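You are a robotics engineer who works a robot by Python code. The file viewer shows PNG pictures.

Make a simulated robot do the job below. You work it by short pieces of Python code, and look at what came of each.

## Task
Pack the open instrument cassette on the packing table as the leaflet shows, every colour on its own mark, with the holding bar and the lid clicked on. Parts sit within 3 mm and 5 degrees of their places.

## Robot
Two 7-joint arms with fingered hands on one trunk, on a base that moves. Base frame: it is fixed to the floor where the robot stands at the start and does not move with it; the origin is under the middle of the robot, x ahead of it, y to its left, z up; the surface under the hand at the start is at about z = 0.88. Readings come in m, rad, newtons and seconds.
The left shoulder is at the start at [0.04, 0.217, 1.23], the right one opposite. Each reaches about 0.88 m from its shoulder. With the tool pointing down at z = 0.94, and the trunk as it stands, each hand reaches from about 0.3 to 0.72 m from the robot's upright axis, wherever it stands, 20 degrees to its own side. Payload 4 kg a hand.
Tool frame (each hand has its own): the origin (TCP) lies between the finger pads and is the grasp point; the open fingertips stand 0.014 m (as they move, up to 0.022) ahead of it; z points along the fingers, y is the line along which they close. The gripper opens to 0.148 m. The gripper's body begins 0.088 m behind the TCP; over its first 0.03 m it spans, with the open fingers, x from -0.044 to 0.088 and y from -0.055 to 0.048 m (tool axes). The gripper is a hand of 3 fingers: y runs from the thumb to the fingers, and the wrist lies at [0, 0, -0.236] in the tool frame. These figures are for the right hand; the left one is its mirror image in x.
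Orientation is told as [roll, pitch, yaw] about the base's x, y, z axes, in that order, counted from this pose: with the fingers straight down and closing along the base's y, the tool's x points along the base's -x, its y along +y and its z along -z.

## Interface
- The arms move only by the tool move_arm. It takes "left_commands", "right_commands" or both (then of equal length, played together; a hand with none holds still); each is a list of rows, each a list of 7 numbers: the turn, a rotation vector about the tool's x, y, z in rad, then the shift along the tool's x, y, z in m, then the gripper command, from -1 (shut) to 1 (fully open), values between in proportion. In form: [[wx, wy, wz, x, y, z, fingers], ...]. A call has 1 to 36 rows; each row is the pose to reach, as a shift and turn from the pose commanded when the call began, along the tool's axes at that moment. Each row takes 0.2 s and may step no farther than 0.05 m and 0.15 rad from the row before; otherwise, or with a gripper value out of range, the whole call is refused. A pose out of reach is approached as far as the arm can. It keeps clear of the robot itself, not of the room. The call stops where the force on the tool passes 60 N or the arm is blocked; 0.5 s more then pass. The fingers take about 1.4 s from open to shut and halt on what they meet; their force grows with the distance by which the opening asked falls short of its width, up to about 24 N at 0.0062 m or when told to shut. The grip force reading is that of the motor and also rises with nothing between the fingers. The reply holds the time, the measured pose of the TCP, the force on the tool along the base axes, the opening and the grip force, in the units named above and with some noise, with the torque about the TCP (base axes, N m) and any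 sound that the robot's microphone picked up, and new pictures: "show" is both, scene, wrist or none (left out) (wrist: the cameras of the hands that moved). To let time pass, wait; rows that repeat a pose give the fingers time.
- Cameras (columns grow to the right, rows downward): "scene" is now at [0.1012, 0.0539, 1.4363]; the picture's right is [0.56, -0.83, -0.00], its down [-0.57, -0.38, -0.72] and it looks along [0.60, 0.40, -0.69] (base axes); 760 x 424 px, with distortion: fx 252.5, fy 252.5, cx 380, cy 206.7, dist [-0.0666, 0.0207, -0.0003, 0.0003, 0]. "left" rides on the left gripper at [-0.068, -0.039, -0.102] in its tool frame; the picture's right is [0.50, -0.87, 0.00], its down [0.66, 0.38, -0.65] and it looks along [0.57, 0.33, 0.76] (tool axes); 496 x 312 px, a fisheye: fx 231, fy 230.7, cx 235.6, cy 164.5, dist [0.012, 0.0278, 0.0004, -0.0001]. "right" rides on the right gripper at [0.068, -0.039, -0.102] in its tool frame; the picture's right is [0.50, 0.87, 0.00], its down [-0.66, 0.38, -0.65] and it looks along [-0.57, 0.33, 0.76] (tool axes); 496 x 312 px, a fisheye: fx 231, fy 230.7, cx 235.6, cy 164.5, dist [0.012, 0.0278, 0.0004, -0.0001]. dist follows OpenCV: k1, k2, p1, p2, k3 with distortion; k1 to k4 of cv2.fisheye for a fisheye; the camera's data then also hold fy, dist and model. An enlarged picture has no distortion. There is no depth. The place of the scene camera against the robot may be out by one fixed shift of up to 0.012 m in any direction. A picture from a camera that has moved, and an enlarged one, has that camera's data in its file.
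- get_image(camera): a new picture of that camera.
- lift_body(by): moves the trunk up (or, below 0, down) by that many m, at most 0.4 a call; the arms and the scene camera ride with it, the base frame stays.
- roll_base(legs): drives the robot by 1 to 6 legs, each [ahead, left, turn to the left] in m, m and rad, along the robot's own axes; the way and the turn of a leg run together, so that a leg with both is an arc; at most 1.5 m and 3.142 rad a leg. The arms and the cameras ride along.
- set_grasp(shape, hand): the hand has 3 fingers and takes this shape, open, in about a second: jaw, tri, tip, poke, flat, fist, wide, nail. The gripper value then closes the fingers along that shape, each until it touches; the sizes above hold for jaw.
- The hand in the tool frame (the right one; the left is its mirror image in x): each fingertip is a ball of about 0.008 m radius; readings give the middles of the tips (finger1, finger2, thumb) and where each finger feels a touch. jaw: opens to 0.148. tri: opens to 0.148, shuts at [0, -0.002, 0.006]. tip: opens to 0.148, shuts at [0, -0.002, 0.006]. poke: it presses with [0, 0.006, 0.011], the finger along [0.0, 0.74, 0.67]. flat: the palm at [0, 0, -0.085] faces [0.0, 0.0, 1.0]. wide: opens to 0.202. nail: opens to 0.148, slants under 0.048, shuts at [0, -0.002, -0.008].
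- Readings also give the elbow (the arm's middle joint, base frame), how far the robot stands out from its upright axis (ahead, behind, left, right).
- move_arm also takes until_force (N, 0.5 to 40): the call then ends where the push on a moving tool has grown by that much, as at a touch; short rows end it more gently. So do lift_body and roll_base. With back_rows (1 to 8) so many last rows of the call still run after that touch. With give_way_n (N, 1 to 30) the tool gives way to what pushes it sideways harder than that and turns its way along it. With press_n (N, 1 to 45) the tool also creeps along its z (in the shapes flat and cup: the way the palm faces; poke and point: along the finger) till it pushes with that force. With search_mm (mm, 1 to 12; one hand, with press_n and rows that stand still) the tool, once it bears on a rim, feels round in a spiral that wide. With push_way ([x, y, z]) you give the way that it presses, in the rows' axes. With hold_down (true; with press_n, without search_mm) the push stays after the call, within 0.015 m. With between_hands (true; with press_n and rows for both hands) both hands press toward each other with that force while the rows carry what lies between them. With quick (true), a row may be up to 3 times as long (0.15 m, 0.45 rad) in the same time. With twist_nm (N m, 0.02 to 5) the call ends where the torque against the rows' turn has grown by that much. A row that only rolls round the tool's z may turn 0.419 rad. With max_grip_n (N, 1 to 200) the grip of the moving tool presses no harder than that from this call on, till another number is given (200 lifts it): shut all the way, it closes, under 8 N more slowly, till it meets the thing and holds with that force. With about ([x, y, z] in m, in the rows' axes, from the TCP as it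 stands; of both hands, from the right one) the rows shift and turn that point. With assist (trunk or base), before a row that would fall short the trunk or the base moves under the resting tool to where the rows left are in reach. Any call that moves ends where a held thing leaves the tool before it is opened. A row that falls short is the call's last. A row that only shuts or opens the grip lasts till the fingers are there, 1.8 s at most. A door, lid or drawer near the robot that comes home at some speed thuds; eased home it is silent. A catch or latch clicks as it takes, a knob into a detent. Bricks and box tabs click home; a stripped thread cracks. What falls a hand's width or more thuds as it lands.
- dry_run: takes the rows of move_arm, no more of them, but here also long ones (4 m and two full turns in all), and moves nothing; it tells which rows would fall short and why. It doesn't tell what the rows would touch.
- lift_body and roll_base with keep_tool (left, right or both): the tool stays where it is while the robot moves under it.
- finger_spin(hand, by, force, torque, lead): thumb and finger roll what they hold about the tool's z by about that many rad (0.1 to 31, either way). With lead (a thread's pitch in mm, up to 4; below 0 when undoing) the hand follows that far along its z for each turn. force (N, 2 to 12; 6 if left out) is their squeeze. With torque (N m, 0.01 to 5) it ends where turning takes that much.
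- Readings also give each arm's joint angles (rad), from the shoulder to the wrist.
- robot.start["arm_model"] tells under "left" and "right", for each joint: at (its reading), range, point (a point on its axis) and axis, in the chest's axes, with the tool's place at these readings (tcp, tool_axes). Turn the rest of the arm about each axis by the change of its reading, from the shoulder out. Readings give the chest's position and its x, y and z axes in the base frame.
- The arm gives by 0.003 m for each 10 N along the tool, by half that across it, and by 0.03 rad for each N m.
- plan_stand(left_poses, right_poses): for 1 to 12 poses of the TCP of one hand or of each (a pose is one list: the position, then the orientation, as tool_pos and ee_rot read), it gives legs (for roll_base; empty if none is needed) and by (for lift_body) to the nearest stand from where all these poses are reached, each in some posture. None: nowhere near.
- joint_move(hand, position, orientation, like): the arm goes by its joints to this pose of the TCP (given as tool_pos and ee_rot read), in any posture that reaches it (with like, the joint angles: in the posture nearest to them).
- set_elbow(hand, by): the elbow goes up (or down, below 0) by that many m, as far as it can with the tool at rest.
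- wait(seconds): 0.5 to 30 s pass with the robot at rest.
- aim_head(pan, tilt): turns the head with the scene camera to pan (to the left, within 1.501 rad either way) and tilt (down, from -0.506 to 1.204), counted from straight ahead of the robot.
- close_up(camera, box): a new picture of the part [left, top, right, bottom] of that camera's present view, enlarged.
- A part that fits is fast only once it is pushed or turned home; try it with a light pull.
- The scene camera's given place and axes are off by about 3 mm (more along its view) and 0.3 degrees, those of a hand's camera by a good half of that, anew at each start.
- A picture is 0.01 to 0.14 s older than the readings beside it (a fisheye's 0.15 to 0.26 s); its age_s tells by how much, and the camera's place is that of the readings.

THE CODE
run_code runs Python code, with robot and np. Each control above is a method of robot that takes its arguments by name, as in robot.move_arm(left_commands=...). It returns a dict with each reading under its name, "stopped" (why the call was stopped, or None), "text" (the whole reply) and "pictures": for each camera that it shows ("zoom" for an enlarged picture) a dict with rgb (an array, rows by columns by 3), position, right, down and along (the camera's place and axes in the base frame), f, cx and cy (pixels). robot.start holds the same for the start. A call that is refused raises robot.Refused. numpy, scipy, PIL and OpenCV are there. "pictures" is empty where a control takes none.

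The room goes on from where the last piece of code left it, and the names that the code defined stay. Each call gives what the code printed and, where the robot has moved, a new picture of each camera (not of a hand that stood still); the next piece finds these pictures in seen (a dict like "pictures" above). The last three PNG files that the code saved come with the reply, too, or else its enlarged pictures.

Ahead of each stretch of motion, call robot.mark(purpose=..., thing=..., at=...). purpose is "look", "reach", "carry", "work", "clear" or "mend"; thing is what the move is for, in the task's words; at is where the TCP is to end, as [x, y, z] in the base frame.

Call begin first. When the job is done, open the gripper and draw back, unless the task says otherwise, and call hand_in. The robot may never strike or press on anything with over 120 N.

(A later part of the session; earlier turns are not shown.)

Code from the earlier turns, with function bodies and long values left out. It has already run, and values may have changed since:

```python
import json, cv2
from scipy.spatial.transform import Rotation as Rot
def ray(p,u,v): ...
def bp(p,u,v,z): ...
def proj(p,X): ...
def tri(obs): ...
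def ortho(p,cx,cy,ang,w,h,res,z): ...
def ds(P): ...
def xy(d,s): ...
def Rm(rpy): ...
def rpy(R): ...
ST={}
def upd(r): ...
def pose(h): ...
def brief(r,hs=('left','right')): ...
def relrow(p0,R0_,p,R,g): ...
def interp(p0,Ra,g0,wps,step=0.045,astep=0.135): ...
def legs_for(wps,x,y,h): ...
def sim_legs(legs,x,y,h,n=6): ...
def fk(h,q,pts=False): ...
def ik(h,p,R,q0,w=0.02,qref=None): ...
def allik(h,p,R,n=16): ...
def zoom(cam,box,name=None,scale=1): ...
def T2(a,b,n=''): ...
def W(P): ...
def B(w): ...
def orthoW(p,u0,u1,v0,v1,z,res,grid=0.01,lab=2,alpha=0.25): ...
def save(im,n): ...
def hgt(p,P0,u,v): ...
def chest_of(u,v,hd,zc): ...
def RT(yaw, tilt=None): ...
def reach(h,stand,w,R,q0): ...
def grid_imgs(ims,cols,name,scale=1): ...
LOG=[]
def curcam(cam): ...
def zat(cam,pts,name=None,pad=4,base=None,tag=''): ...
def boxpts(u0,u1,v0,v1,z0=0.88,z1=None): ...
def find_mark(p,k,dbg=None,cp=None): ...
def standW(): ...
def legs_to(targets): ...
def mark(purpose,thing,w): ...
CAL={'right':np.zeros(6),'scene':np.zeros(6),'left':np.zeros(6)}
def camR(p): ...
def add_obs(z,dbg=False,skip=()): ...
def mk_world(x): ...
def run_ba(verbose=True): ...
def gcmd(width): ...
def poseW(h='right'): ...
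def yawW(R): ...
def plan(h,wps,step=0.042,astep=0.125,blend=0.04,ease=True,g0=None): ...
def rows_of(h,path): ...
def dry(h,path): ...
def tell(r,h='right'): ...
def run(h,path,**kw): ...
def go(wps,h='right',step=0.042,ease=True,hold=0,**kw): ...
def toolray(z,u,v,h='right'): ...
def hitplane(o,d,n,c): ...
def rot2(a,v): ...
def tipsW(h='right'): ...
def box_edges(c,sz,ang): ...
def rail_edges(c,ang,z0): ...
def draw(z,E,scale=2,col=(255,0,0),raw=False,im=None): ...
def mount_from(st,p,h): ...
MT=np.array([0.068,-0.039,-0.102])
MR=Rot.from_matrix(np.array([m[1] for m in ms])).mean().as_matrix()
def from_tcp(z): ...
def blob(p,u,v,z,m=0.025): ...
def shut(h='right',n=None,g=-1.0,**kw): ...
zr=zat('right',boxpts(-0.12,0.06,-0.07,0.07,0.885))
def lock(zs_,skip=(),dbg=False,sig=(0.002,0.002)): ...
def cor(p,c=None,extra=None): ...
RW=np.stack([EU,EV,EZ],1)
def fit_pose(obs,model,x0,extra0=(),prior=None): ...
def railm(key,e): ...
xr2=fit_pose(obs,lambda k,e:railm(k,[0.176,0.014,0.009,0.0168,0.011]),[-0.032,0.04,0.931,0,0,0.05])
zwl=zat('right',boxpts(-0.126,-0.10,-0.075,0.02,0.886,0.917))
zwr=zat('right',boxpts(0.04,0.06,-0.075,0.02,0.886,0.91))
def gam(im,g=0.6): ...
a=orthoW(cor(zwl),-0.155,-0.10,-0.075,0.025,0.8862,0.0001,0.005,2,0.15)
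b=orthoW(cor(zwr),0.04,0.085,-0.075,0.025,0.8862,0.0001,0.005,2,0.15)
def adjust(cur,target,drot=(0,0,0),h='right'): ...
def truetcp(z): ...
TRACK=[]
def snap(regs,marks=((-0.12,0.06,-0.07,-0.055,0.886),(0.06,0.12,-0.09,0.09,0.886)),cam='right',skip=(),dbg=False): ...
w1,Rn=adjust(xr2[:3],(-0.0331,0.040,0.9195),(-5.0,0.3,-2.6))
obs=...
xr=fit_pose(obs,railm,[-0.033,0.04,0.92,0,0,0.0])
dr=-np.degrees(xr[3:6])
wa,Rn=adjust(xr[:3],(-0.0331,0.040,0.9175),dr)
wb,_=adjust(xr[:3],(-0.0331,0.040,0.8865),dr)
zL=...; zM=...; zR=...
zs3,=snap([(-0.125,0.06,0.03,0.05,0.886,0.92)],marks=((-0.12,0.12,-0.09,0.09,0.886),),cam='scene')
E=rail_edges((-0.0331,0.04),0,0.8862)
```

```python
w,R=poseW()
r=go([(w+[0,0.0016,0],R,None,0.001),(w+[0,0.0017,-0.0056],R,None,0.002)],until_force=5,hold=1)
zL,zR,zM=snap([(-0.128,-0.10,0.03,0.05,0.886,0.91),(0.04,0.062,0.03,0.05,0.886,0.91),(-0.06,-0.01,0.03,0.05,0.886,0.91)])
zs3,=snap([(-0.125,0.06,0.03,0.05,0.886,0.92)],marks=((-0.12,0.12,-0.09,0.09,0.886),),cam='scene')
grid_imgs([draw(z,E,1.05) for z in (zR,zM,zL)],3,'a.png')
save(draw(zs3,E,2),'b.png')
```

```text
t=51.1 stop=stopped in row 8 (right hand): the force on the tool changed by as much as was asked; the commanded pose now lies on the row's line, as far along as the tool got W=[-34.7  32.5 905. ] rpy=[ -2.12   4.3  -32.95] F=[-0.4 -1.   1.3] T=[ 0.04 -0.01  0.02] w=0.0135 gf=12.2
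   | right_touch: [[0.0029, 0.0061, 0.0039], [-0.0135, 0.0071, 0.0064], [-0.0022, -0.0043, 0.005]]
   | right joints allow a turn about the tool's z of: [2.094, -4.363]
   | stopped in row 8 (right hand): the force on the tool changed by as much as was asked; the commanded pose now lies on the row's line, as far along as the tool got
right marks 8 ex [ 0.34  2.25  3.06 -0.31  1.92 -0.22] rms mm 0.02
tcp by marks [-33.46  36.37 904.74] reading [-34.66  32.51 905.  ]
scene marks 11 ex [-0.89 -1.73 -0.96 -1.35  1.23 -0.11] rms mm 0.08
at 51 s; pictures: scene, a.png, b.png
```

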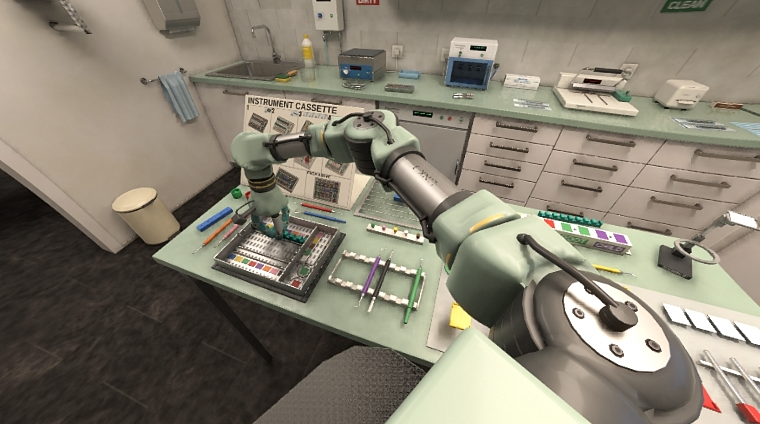

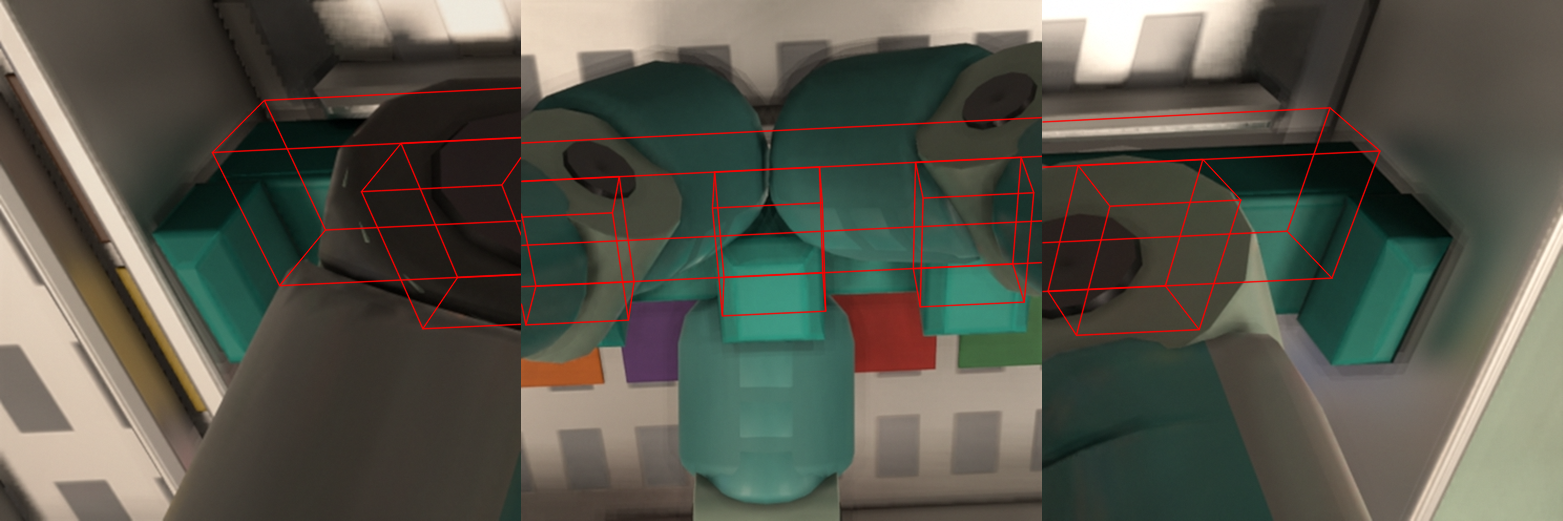

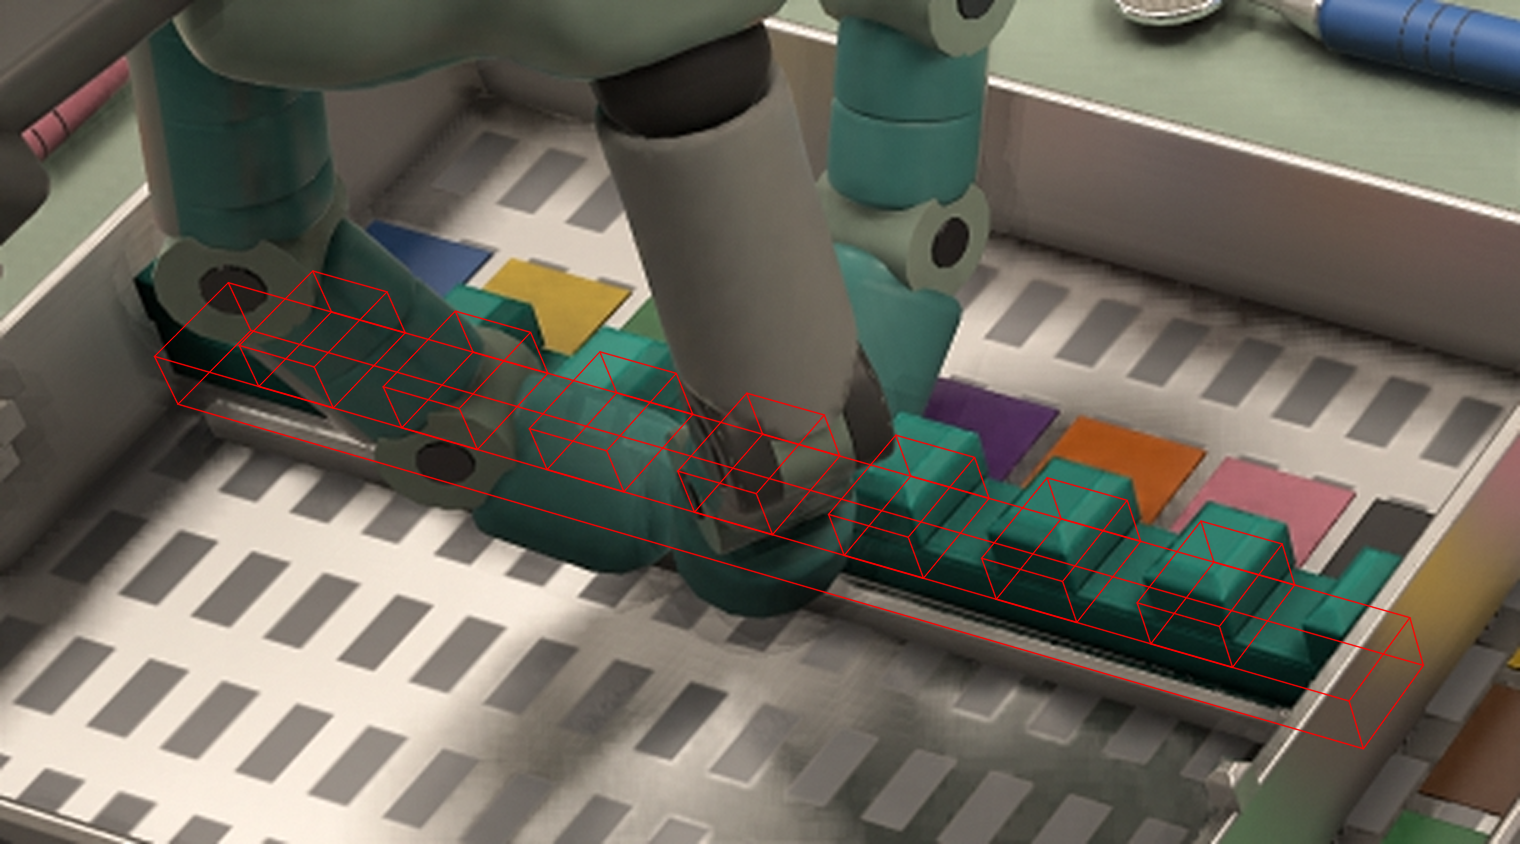

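```python
w,R=poseW()
r=go([(w+[0.0002,-0.0009,-0.0032],R,None,0.0015)],until_force=5,ease=False)
mark('clear','first rail',(-0.03,0.04,0.95))
w,R=poseW()
r=go([(w,R,gcmd(0.034)),(w,R,None)],hold=2,ease=False);print(ST['right_fingertips'])
r=go([(w+[0,0,0.045],R,None)],step=0.02,hold=1)
zL,zR,zM=snap([(-0.128,-0.10,0.03,0.05,0.886,0.91),(0.04,0.062,0.03,0.05,0.886,0.91),(-0.06,-0.01,0.03,0.05,0.886,0.91)])
zs3,=snap([(-0.125,0.06,0.03,0.05,0.886,0.92)],marks=((-0.12,0.12,-0.09,0.09,0.886),),cam='scene')
grid_imgs([draw(z,E,1.05) for z in (zR,zM,zL)],3,'a.png')
save(draw(zs3,E,2),'b.png')
```

```text
t=52.3 stop=None W=[-34.9  32.5 904.8] rpy=[ -1.95   4.07 -32.95] F=[0.1 0.8 4.5] T=[ 0.11 -0.05  0.  ] w=0.0133 gf=12.6
   | right_touch: [[0.003, 0.0046, 0.0037], [-0.0138, 0.0056, 0.0082], [-0.0026, -0.0054, 0.0059]]
   | right joints allow a turn about the tool's z of: [2.094, -4.363]
t=54.7 stop=None W=[-37.2  32.9 904.5] rpy=[ -2.06   4.13 -32.95] F=[-0.1 -0.4  0.3] T=[-0.02  0.03 -0.01] w=0.0343 gf=0.1
   | right_mean force: [0.09, 0.55, 0.31]
   | right joints allow a turn about the tool's z of: [2.094, -4.363]
[[0.0219, 0.012, 0.0062], [-0.022, 0.013, 0.0063], [0.0003, -0.0251, 0.0063]]
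t=56.1 stop=None W=[-32.7  31.6 947.5] rpy=[ -2.06   4.13 -32.95] F=[-0.4 -0.7  0.5] T=[ 0.03  0.   -0.01] w=0.0343 gf=0.0
   | right joints allow a turn about the tool's z of: [2.094, -4.712]
right marks 7 ex [ 0.82  1.28  5.05 -0.02  2.04  0.72] rms mm 0.03
tcp by marks [-31.85  36.41 943.45] reading [-32.73  31.57 947.5 ]
scene marks 11 ex [-0.84 -1.65 -1.09 -1.19  1.19 -0.06] rms mm 0.08
at 56 s; pictures: scene, right, a.png, b.png
```

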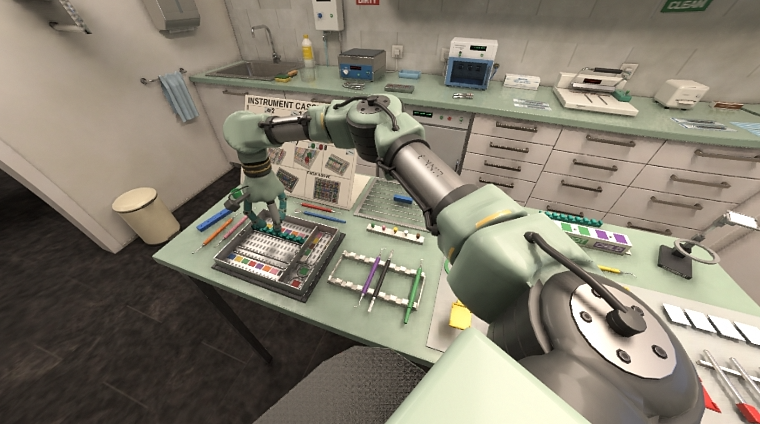

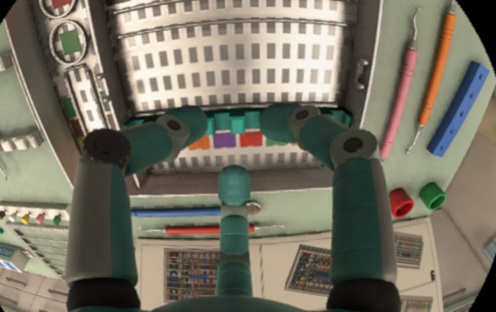

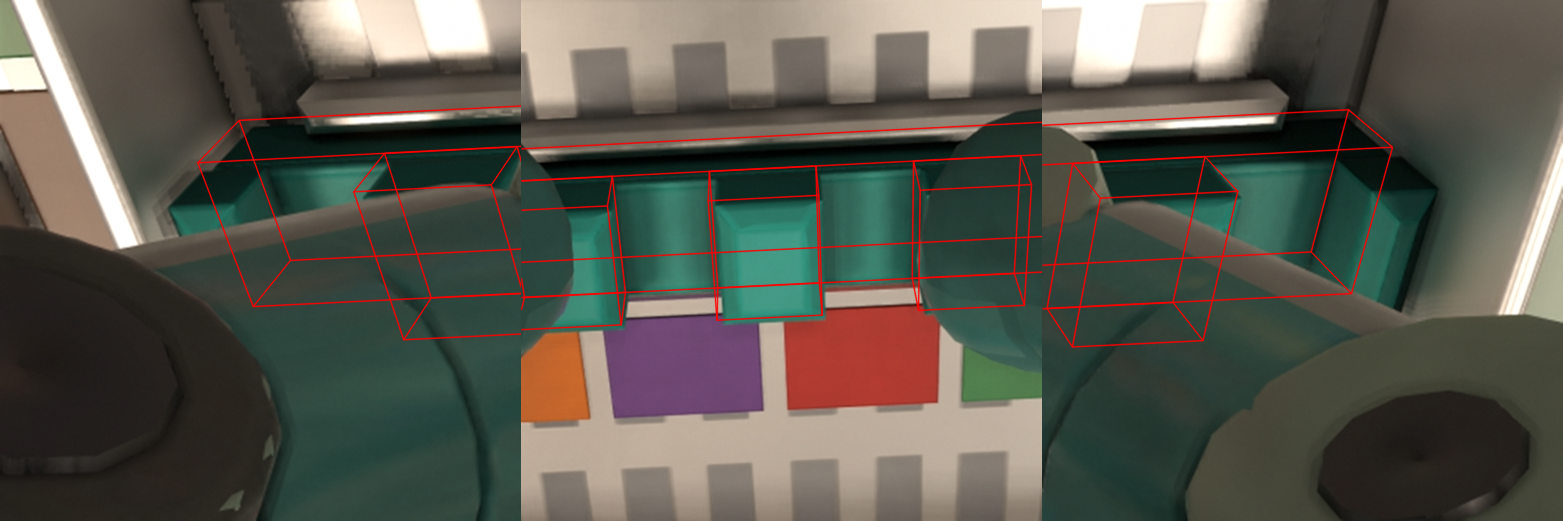

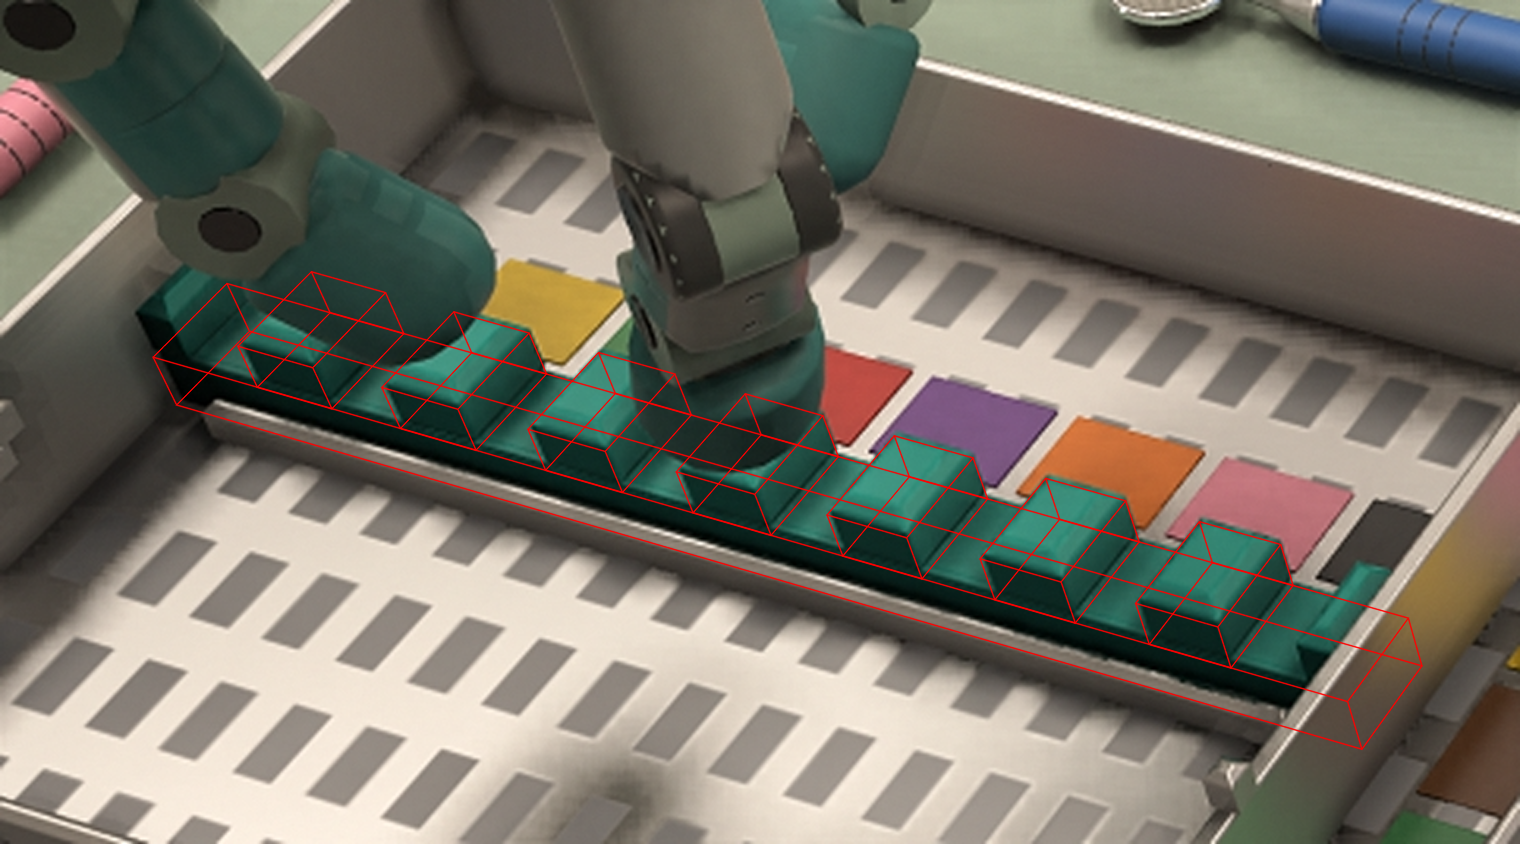

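```python
CAL['right']=CAL['right']+np.array([0,0,0,0,0.0022,0.0002])
for z in LOG:
    if z['cam']=='right' and z.get('ex') is not None: z['ex']=z['ex']-np.array([0,0,0,0,0.0022,0.0002])
MT2=np.array([0.0675,-0.0373,-0.1029]);MR2=MR@Rot.from_rotvec(CAL['right'][3:]).as_matrix()
def truetcp(z):
    q=cor(z);R=camR(q)@MR2.T;return W(q['position']-R@MT2),R
def rel(z):
    """set the picture's pose from the TCP reading, for moves relative to the hand"""
    st=z['st'];R=Rm(st['right_ee_rot']);pos=np.array(st['right_tool_pos'])+R@MT2;M=R@MR2;M0=camR(z)
    z['ex']=np.r_[M0.T@(pos-z['position']),Rot.from_matrix(M0.T@M).as_rotvec()]-CAL['right'];return z
mark('reach','second rail',(0.753,0.378,0.90))
R1=RT(-86)
wps=[((0.0,0.04,0.975),RT(-35),None),((0.35,0.17,0.99),RT(-60),gcmd(0.04)),((0.70,0.35,0.975),R1,None),((0.752,0.377,0.94),R1,None,0.025)]
path=plan('right',wps);dry('right',path)
r=run('right',path+[path[-1]]*2);print(ST['right_joint angles'])
zr=rel(zat('right',boxpts(0.66,0.85,0.35,0.39,0.88,0.9)))
save(orthoW(cor(zr),0.64,0.86,0.33,0.41,0.9005,0.00015,0.005,2),'a.png')
```

```text
25 rows; every row is in reach
right 
t=62.6 stop=None W=[752.1 374.8 933.5] rpy=[  0.    0.4 -85.9] F=[ 0.4 -0.8 -0.4] T=[ 0.01 -0.02 -0.01] w=0.0393 gf=0.0
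   | right_mean force: [0.18, -0.17, -0.05]
   | right joints allow a turn about the tool's z of: [2.443, -3.491]
[2.435, 1.819, -1.88, 0.634, 1.763, -2.128, 0.55]
at 63 s; pictures: scene, right, a.png
```

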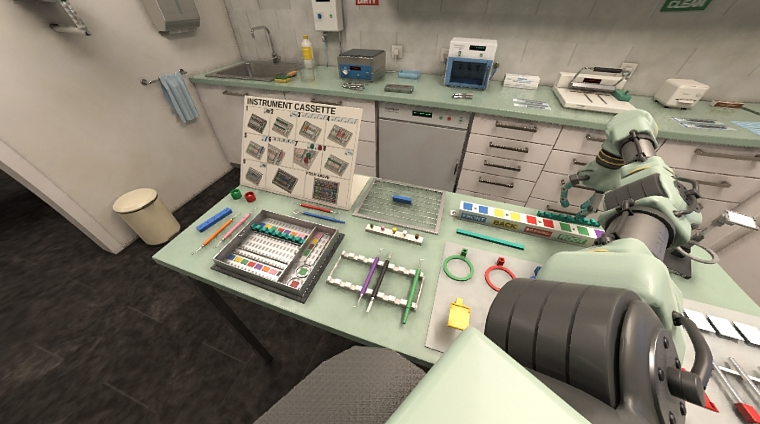

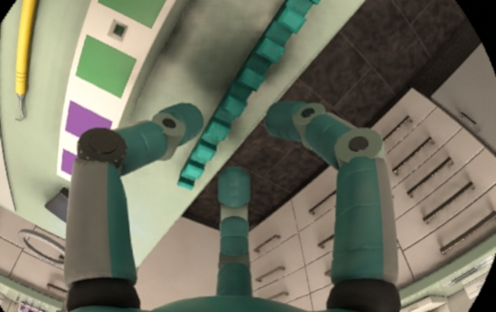

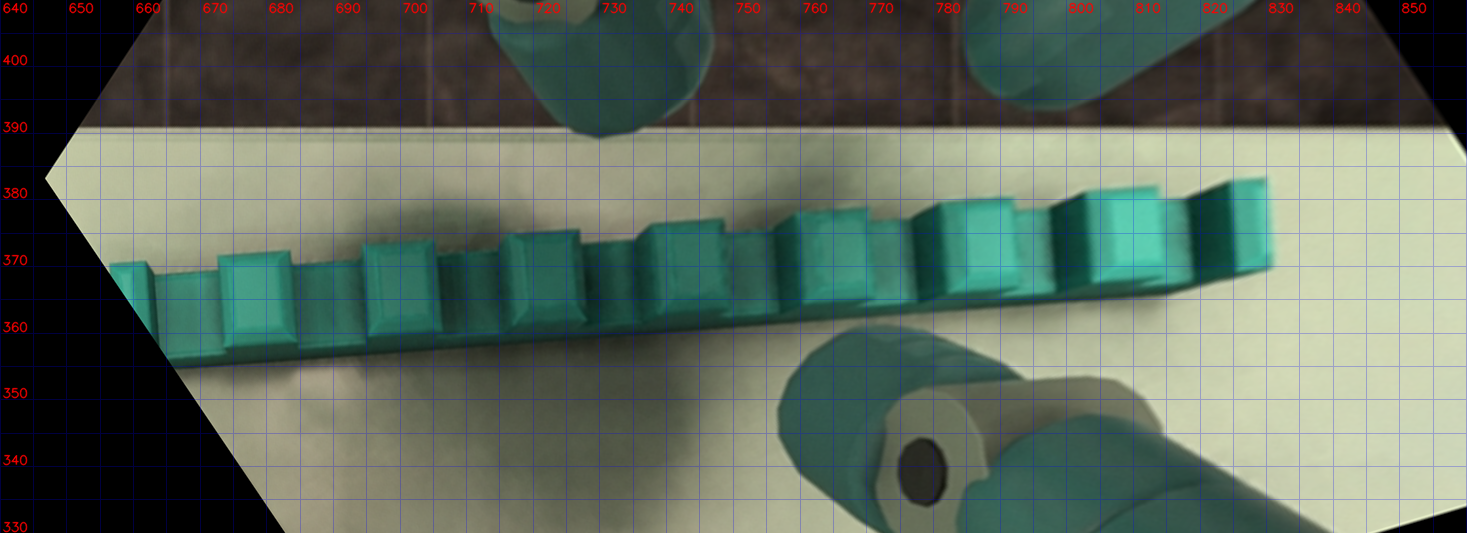

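```python
R1=RT(-90+4.26)
r=go([((0.7439,0.375,0.918),R1,gcmd(0.036),0.01),((0.7439,0.375,0.899),R1,None,0.005)],until_force=4)
if not r['stopped']:
    r=shut(n=8)
    zr=rel(zat('right',boxpts(0.70,0.80,0.35,0.39,0.88,0.9)))
    save(draw(zr,rail_edges((0.7442,0.3704),4.26,0.8815),2.5),'a.png')
```

```text
t=64.7 stop=None W=[745.4 374.2 899.7] rpy=[  0.17  -0.06 -86.01] F=[0.3 0.3 0.2] T=[-0.01 -0.02  0.02] w=0.0366 gf=0.1
   | right joints allow a turn about the tool's z of: [2.443, -3.491]
t=66.1 stop=None W=[745.7 374.  900.1] rpy=[  0.17  -0.06 -86.01] F=[-0.1  0.   1.6] T=[ 0.01 -0.07 -0.01] w=0.0162 gf=1.2
   | right_mean force: [-0.3, 0.02, 0.3]
   | right_touch: [-, [-0.0091, 0.0006, 0.0091], [0.0001, -0.0124, 0.0066]]
   | right joints allow a turn about the tool's z of: [2.443, -3.491]
   tips [[0.0166, 0.009, 0.0069], [-0.0097, 0.0072, 0.0064], [-0.0003, -0.0192, 0.0076]]
at 66 s; pictures: scene, right, a.png
```

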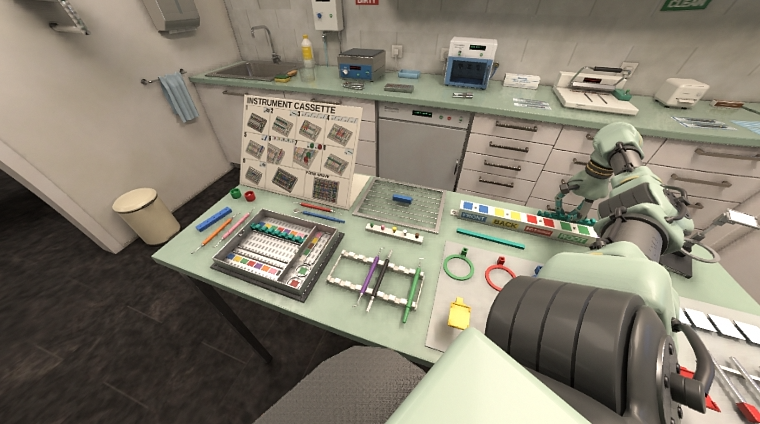

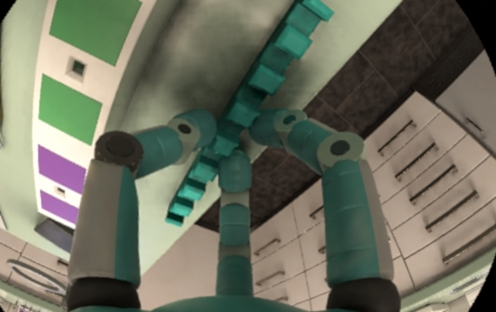

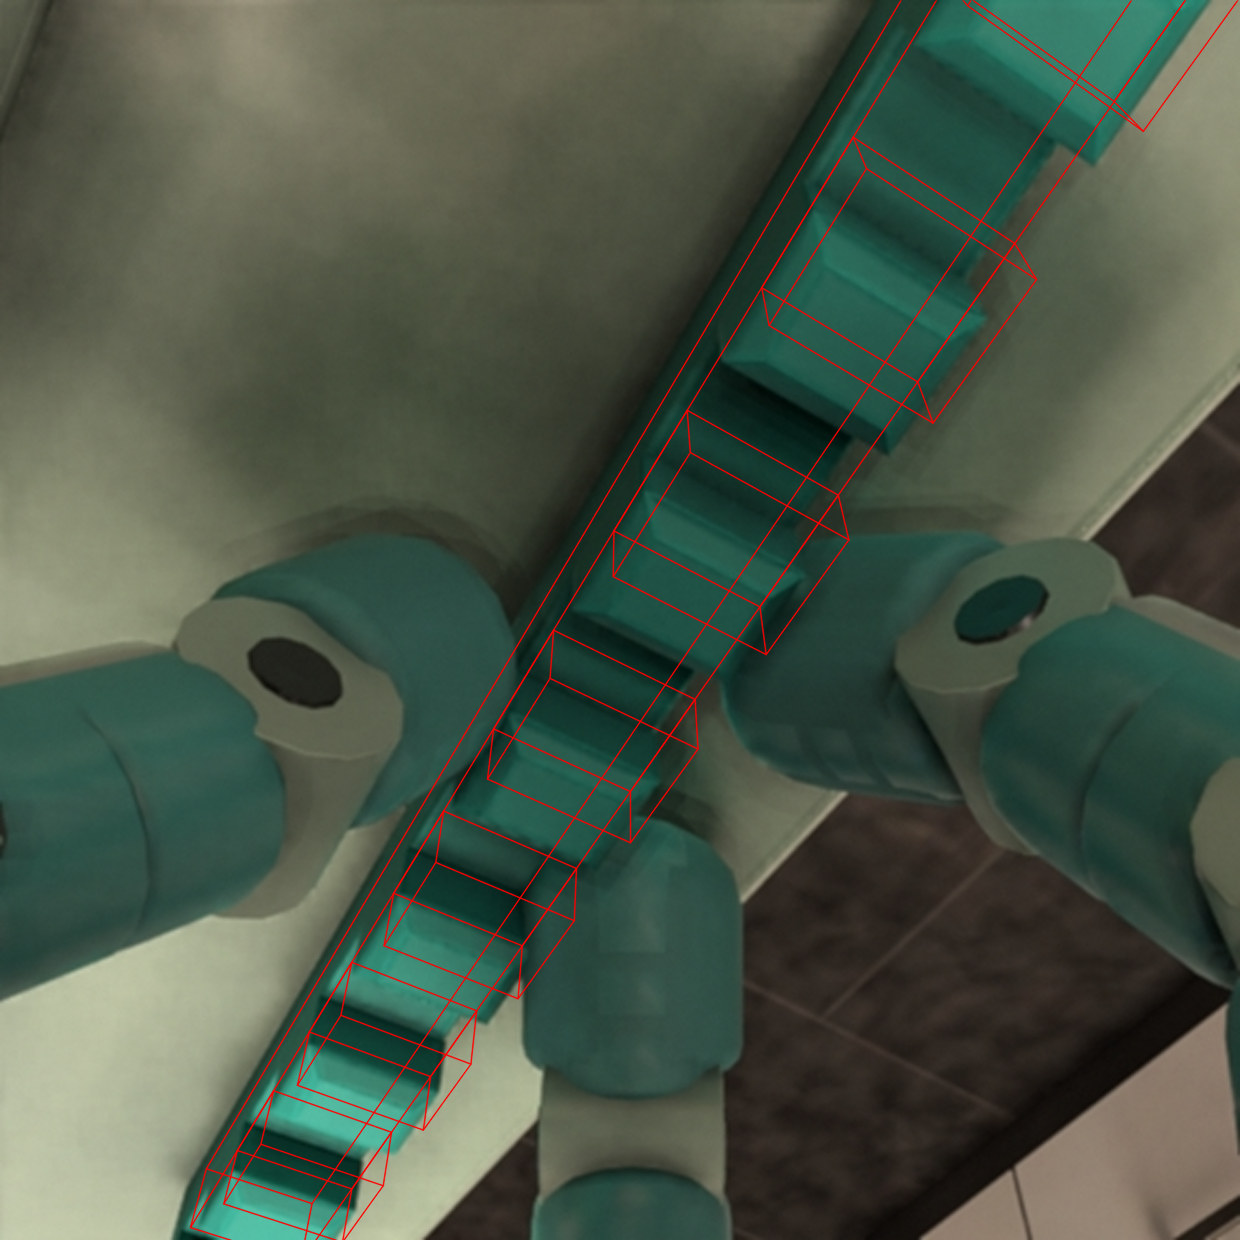

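```python
r=upd(robot.wait(seconds=0.6));tell(r);print(ST['right_fingertips'])
```

```text
t=66.7 stop=None W=[745.6 374.2 899.5] rpy=[  0.17  -0.06 -86.01] F=[0.1 0.5 0.2] T=[ 0.    0.   -0.02] w=0.0175 gf=8.4
   | right_mean force: [-0.17, 0.36, 0.23]
   | right_touch: [[0.0075, 0.0014, 0.0041], [-0.0054, 0.002, 0.0068], [-0.0005, -0.0127, 0.0069]]
[[0.01, 0.0059, 0.0025], [-0.0069, 0.0074, 0.0051], [0.0, -0.0175, 0.0054]]
at 67 s; pictures: scene
```

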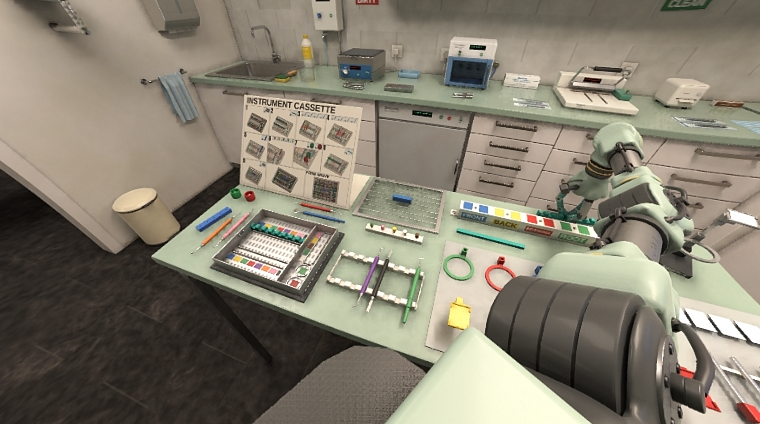

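```python
mark('carry','second rail',(-0.033,-0.035,0.904))
R2=RT(-90)
wps=[((0.7455,0.374,0.915),None,None,0.012),((0.74,0.37,0.975),None,None,0.03),((0.40,0.16,0.995),R2,None),((0.03,-0.03,0.97),R2,None),((-0.034,-0.038,0.95),R2,None,0.025)]
path=plan('right',wps);dry('right',path)
r=run('right',path+[path[-1]]*2);print(ST['right_fingertips'],ST['right_joint angles'])
NM=((-0.12,0.0,-0.07,-0.055,0.886),(0.0,0.12,-0.09,-0.02,0.886),(-0.12,0.06,0.055,0.07,0.886))
zL,zR,zM=snap([(-0.128,-0.07,-0.05,-0.03,0.93,0.955),(0.02,0.062,-0.05,-0.03,0.93,0.955),(-0.07,-0.01,-0.05,-0.03,0.93,0.955)],marks=NM)
zs3,=snap([(-0.125,0.06,-0.05,-0.03,0.93,0.955)],marks=((-0.12,0.12,-0.09,0.09,0.886),),cam='scene')
E=rail_edges((-0.0331,-0.04),0,0.932)
grid_imgs([draw(z,E,1.05) for z in (zR,zM,zL)],3,'a.png')
save(draw(zs3,E,2),'b.png')
```

```text
28 rows; every row is in reach
right 
t=73.7 stop=None W=[-32.7 -38.4 950.5] rpy=[ -0.11   0.06 -89.62] F=[-0.  -0.9 -0.1] T=[-0.01  0.    0.01] w=0.0166 gf=7.8
   | right_mean force: [0.13, 0.15, -0.2]
   | right_touch: [[0.0091, -0.0001, 0.0065], [-0.0048, 0.0009, 0.0066], [0.0002, -0.0135, 0.0061]]
   | right joints allow a turn about the tool's z of: [0.873, -6.109]
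[[0.01, 0.0052, 0.0024], [-0.0082, 0.0049, 0.0063], [0.0003, -0.0186, 0.0054]] [1.663, 0.353, -1.773, 1.297, 2.222, -1.712, 2.524]
right marks 4 ex [ 0.77  0.87  1.94 -0.28  0.27 -0.16] rms mm 0.02
tcp by marks [-30.85 -36.39 950.66] reading [-32.72 -38.37 950.5 ]
scene marks 11 ex [-0.76 -1.2  -0.76 -0.73  0.68  0.08] rms mm 0.06
at 74 s; pictures: scene, right, a.png, b.png
```

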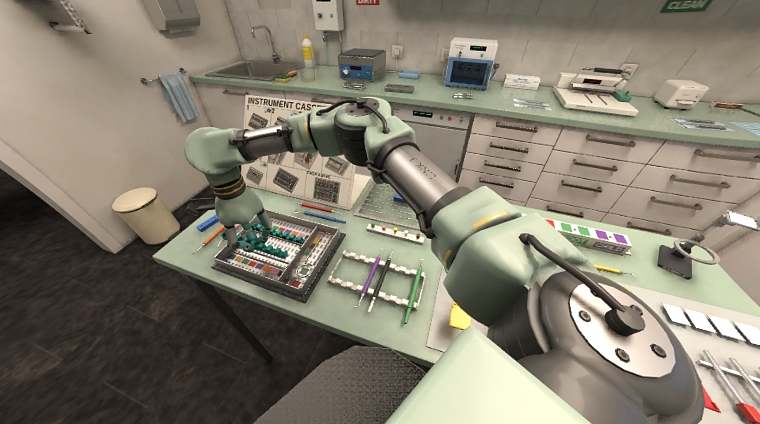

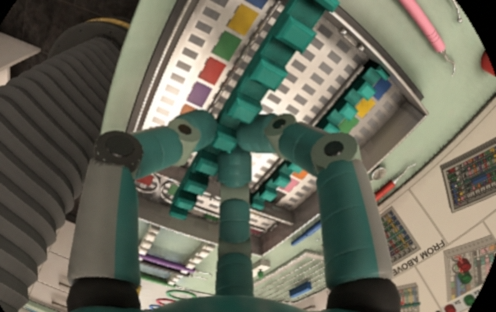

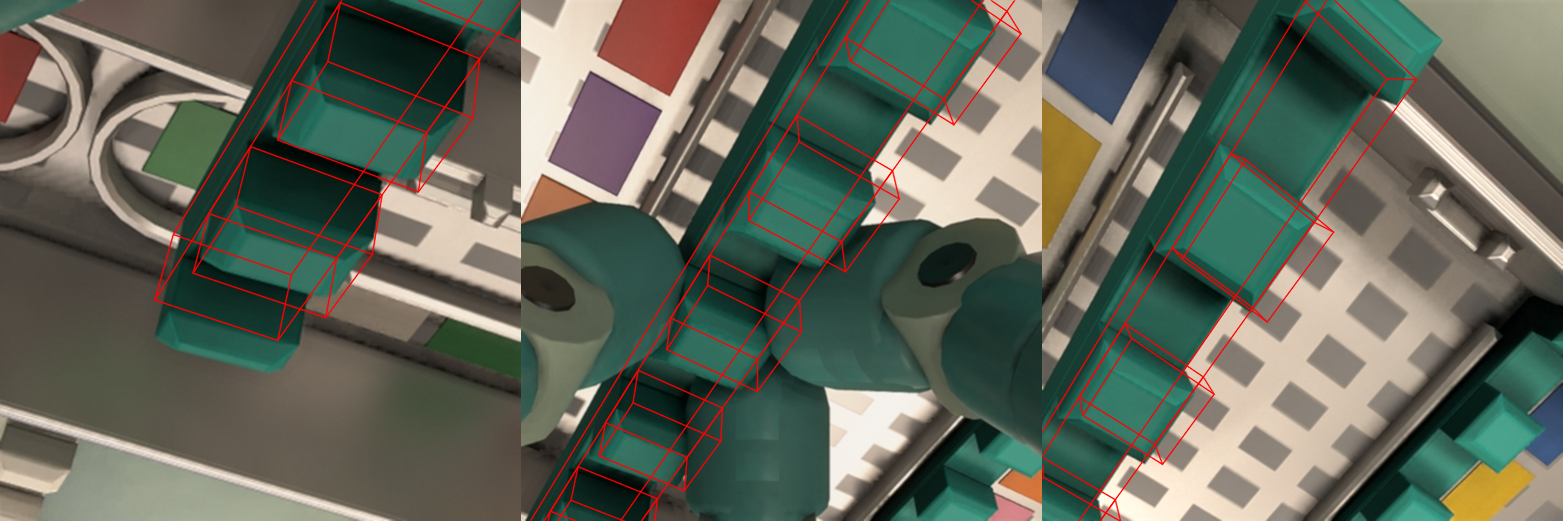

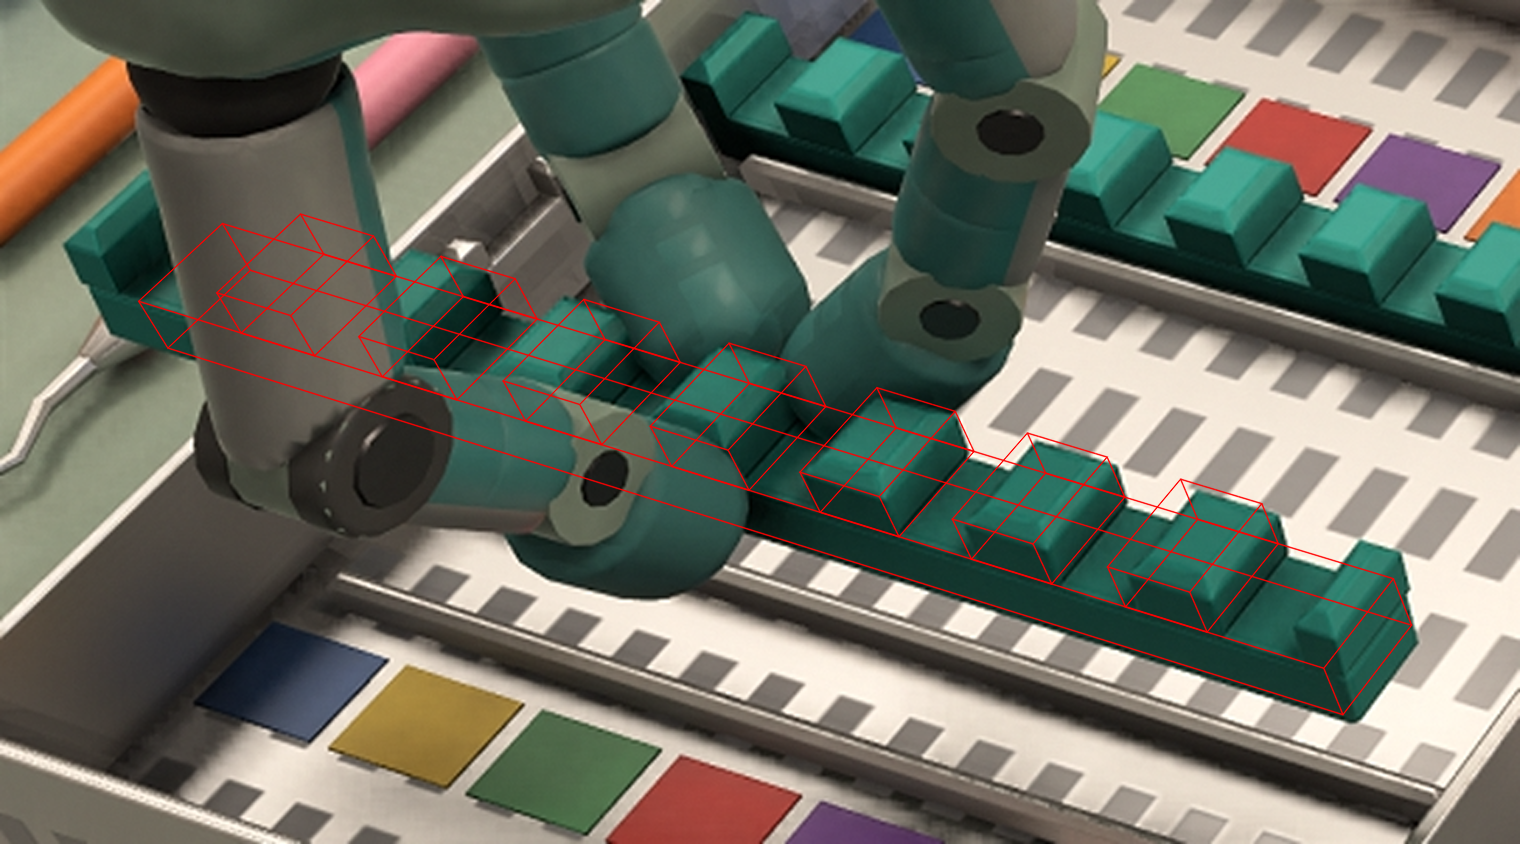

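```python
def railm2(key,e):
    a,b,c=key;return [a*0.001,b*0.007,[0,0.009,0.0168][c]]
obs=[(zs3,2,1350,721,(88,-1,0)),(zs3,2,1418,641,(88,1,0)),(zs3,2,110,333,(-88,-1,0)),(zs3,2,64,244,(-88.3,-1,2)),(zs3,2,1311,635,(88.3,-1,2))][:4]+[
(zL,1.05,174,147,(-71.5,-1,2)),(zL,1.05,269,209,(-71.5,1,2)),(zL,1.05,210,308,(-60.5,1,2)),(zL,1.05,119,237,(-60.5,-1,2)),(zL,1.05,399,40,(-88.3,1,2)),
(zM,1.05,246,140,(-27.5,-1,2)),(zM,1.05,353,198,(-27.5,1,2)),(zR,1.05,302,65,(38.5,-1,2)),(zR,1.05,462,115,(38.5,1,2)),(zR,1.05,229,208,(60.5,-1,2)),(zR,1.05,365,256,(60.5,1,2))]
xr=fit_pose(obs,railm2,[-0.033,-0.04,0.932,0,0,0.0])
def posed(E0,x):
    Rr=Rot.from_euler('xyz',x[3:6]).as_matrix();return [(x[:3]+Rr@a,x[:3]+Rr@b) for a,b in E0]
E=posed(rail_edges((0,0),0,0),xr)
grid_imgs([draw(z,E,1.05) for z in (zR,zM,zL)],3,'a.png')
save(draw(zs3,E,2),'b.png')
```

```text
pos [-33.77 -42.87 934.24] deg [-0.54  2.49  1.89] extra [] | sd [0.13 0.3  0.23] [1.12 0.23 0.11]
  res [-2.5 -0.2 -3.3 -3.1  0.2  4.7 -2.   4.5  1.  -3.4  2.7  3.2 -0.8  0.1 -2.3  4.6 -1.6 -0.5  1.2  2.1  1.2  0.5  2.8  0.1 -2.1  1.1 -1.  -1.5  0.4 -3.3]
at 74 s; pictures: a.png, b.png
```

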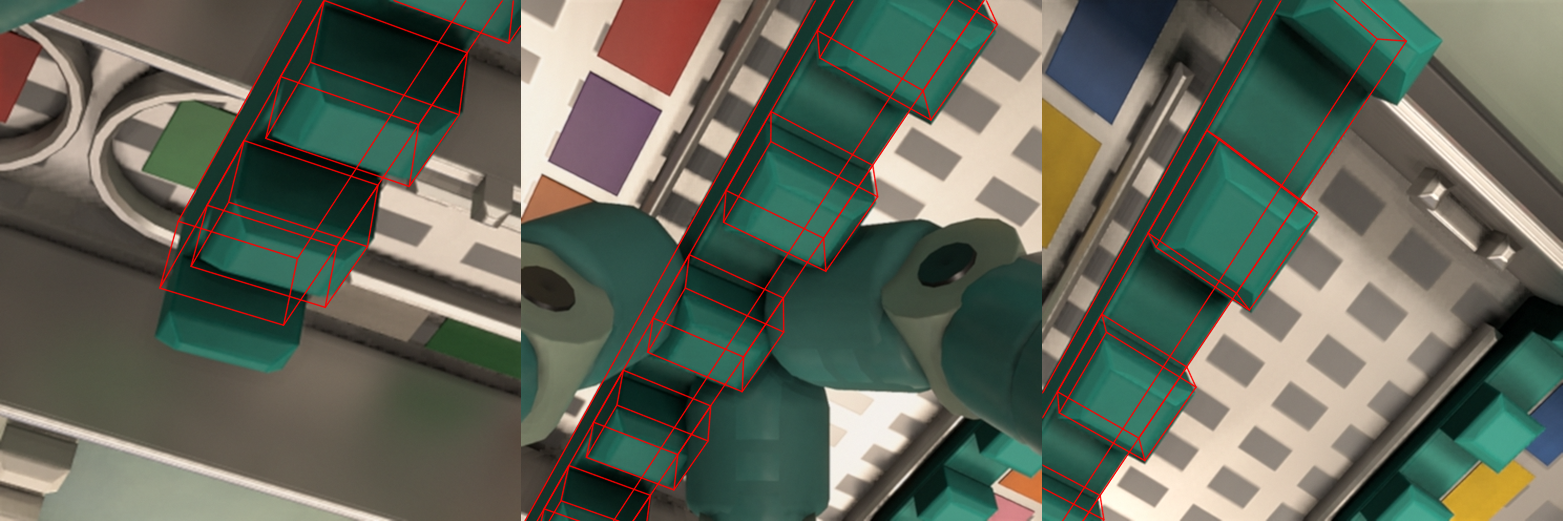

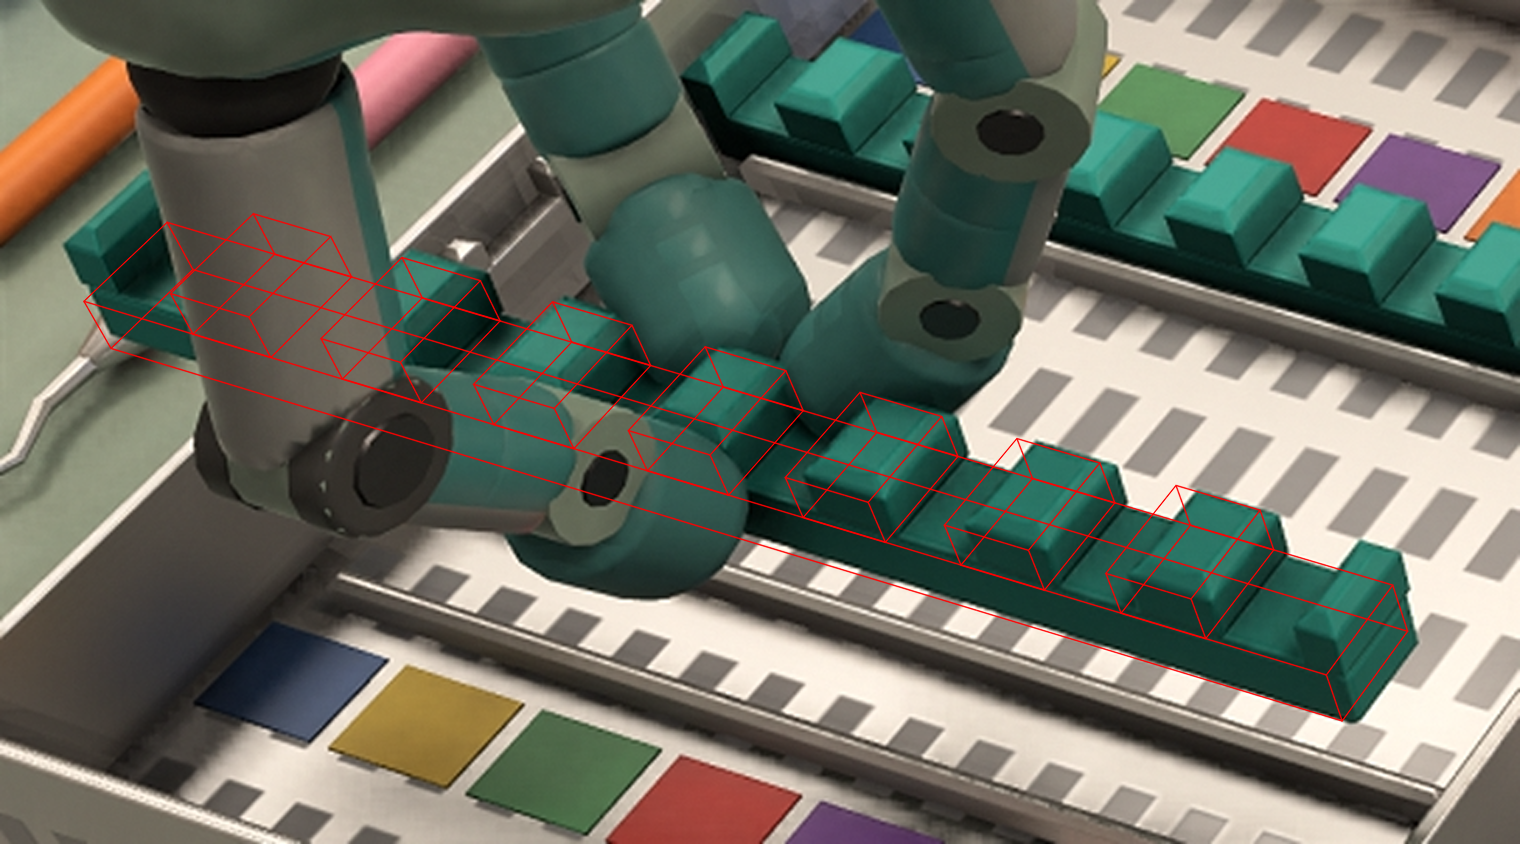

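```python
def up(z,s): return cv2.resize(z['rgb'],None,fx=s,fy=s,interpolation=cv2.INTER_CUBIC)
grid_imgs([gam(up(z,1.6),0.75) for z in (zR,zL)],2,'a.png')
E1=rail_edges((-0.0331,0.04),0,0.8862)
save(draw(zs3,E1,2),'b.png')
print(zs3['age_s'],zL['age_s'])
```

```text
0.048 0.22
at 74 s; pictures: a.png, b.png
```

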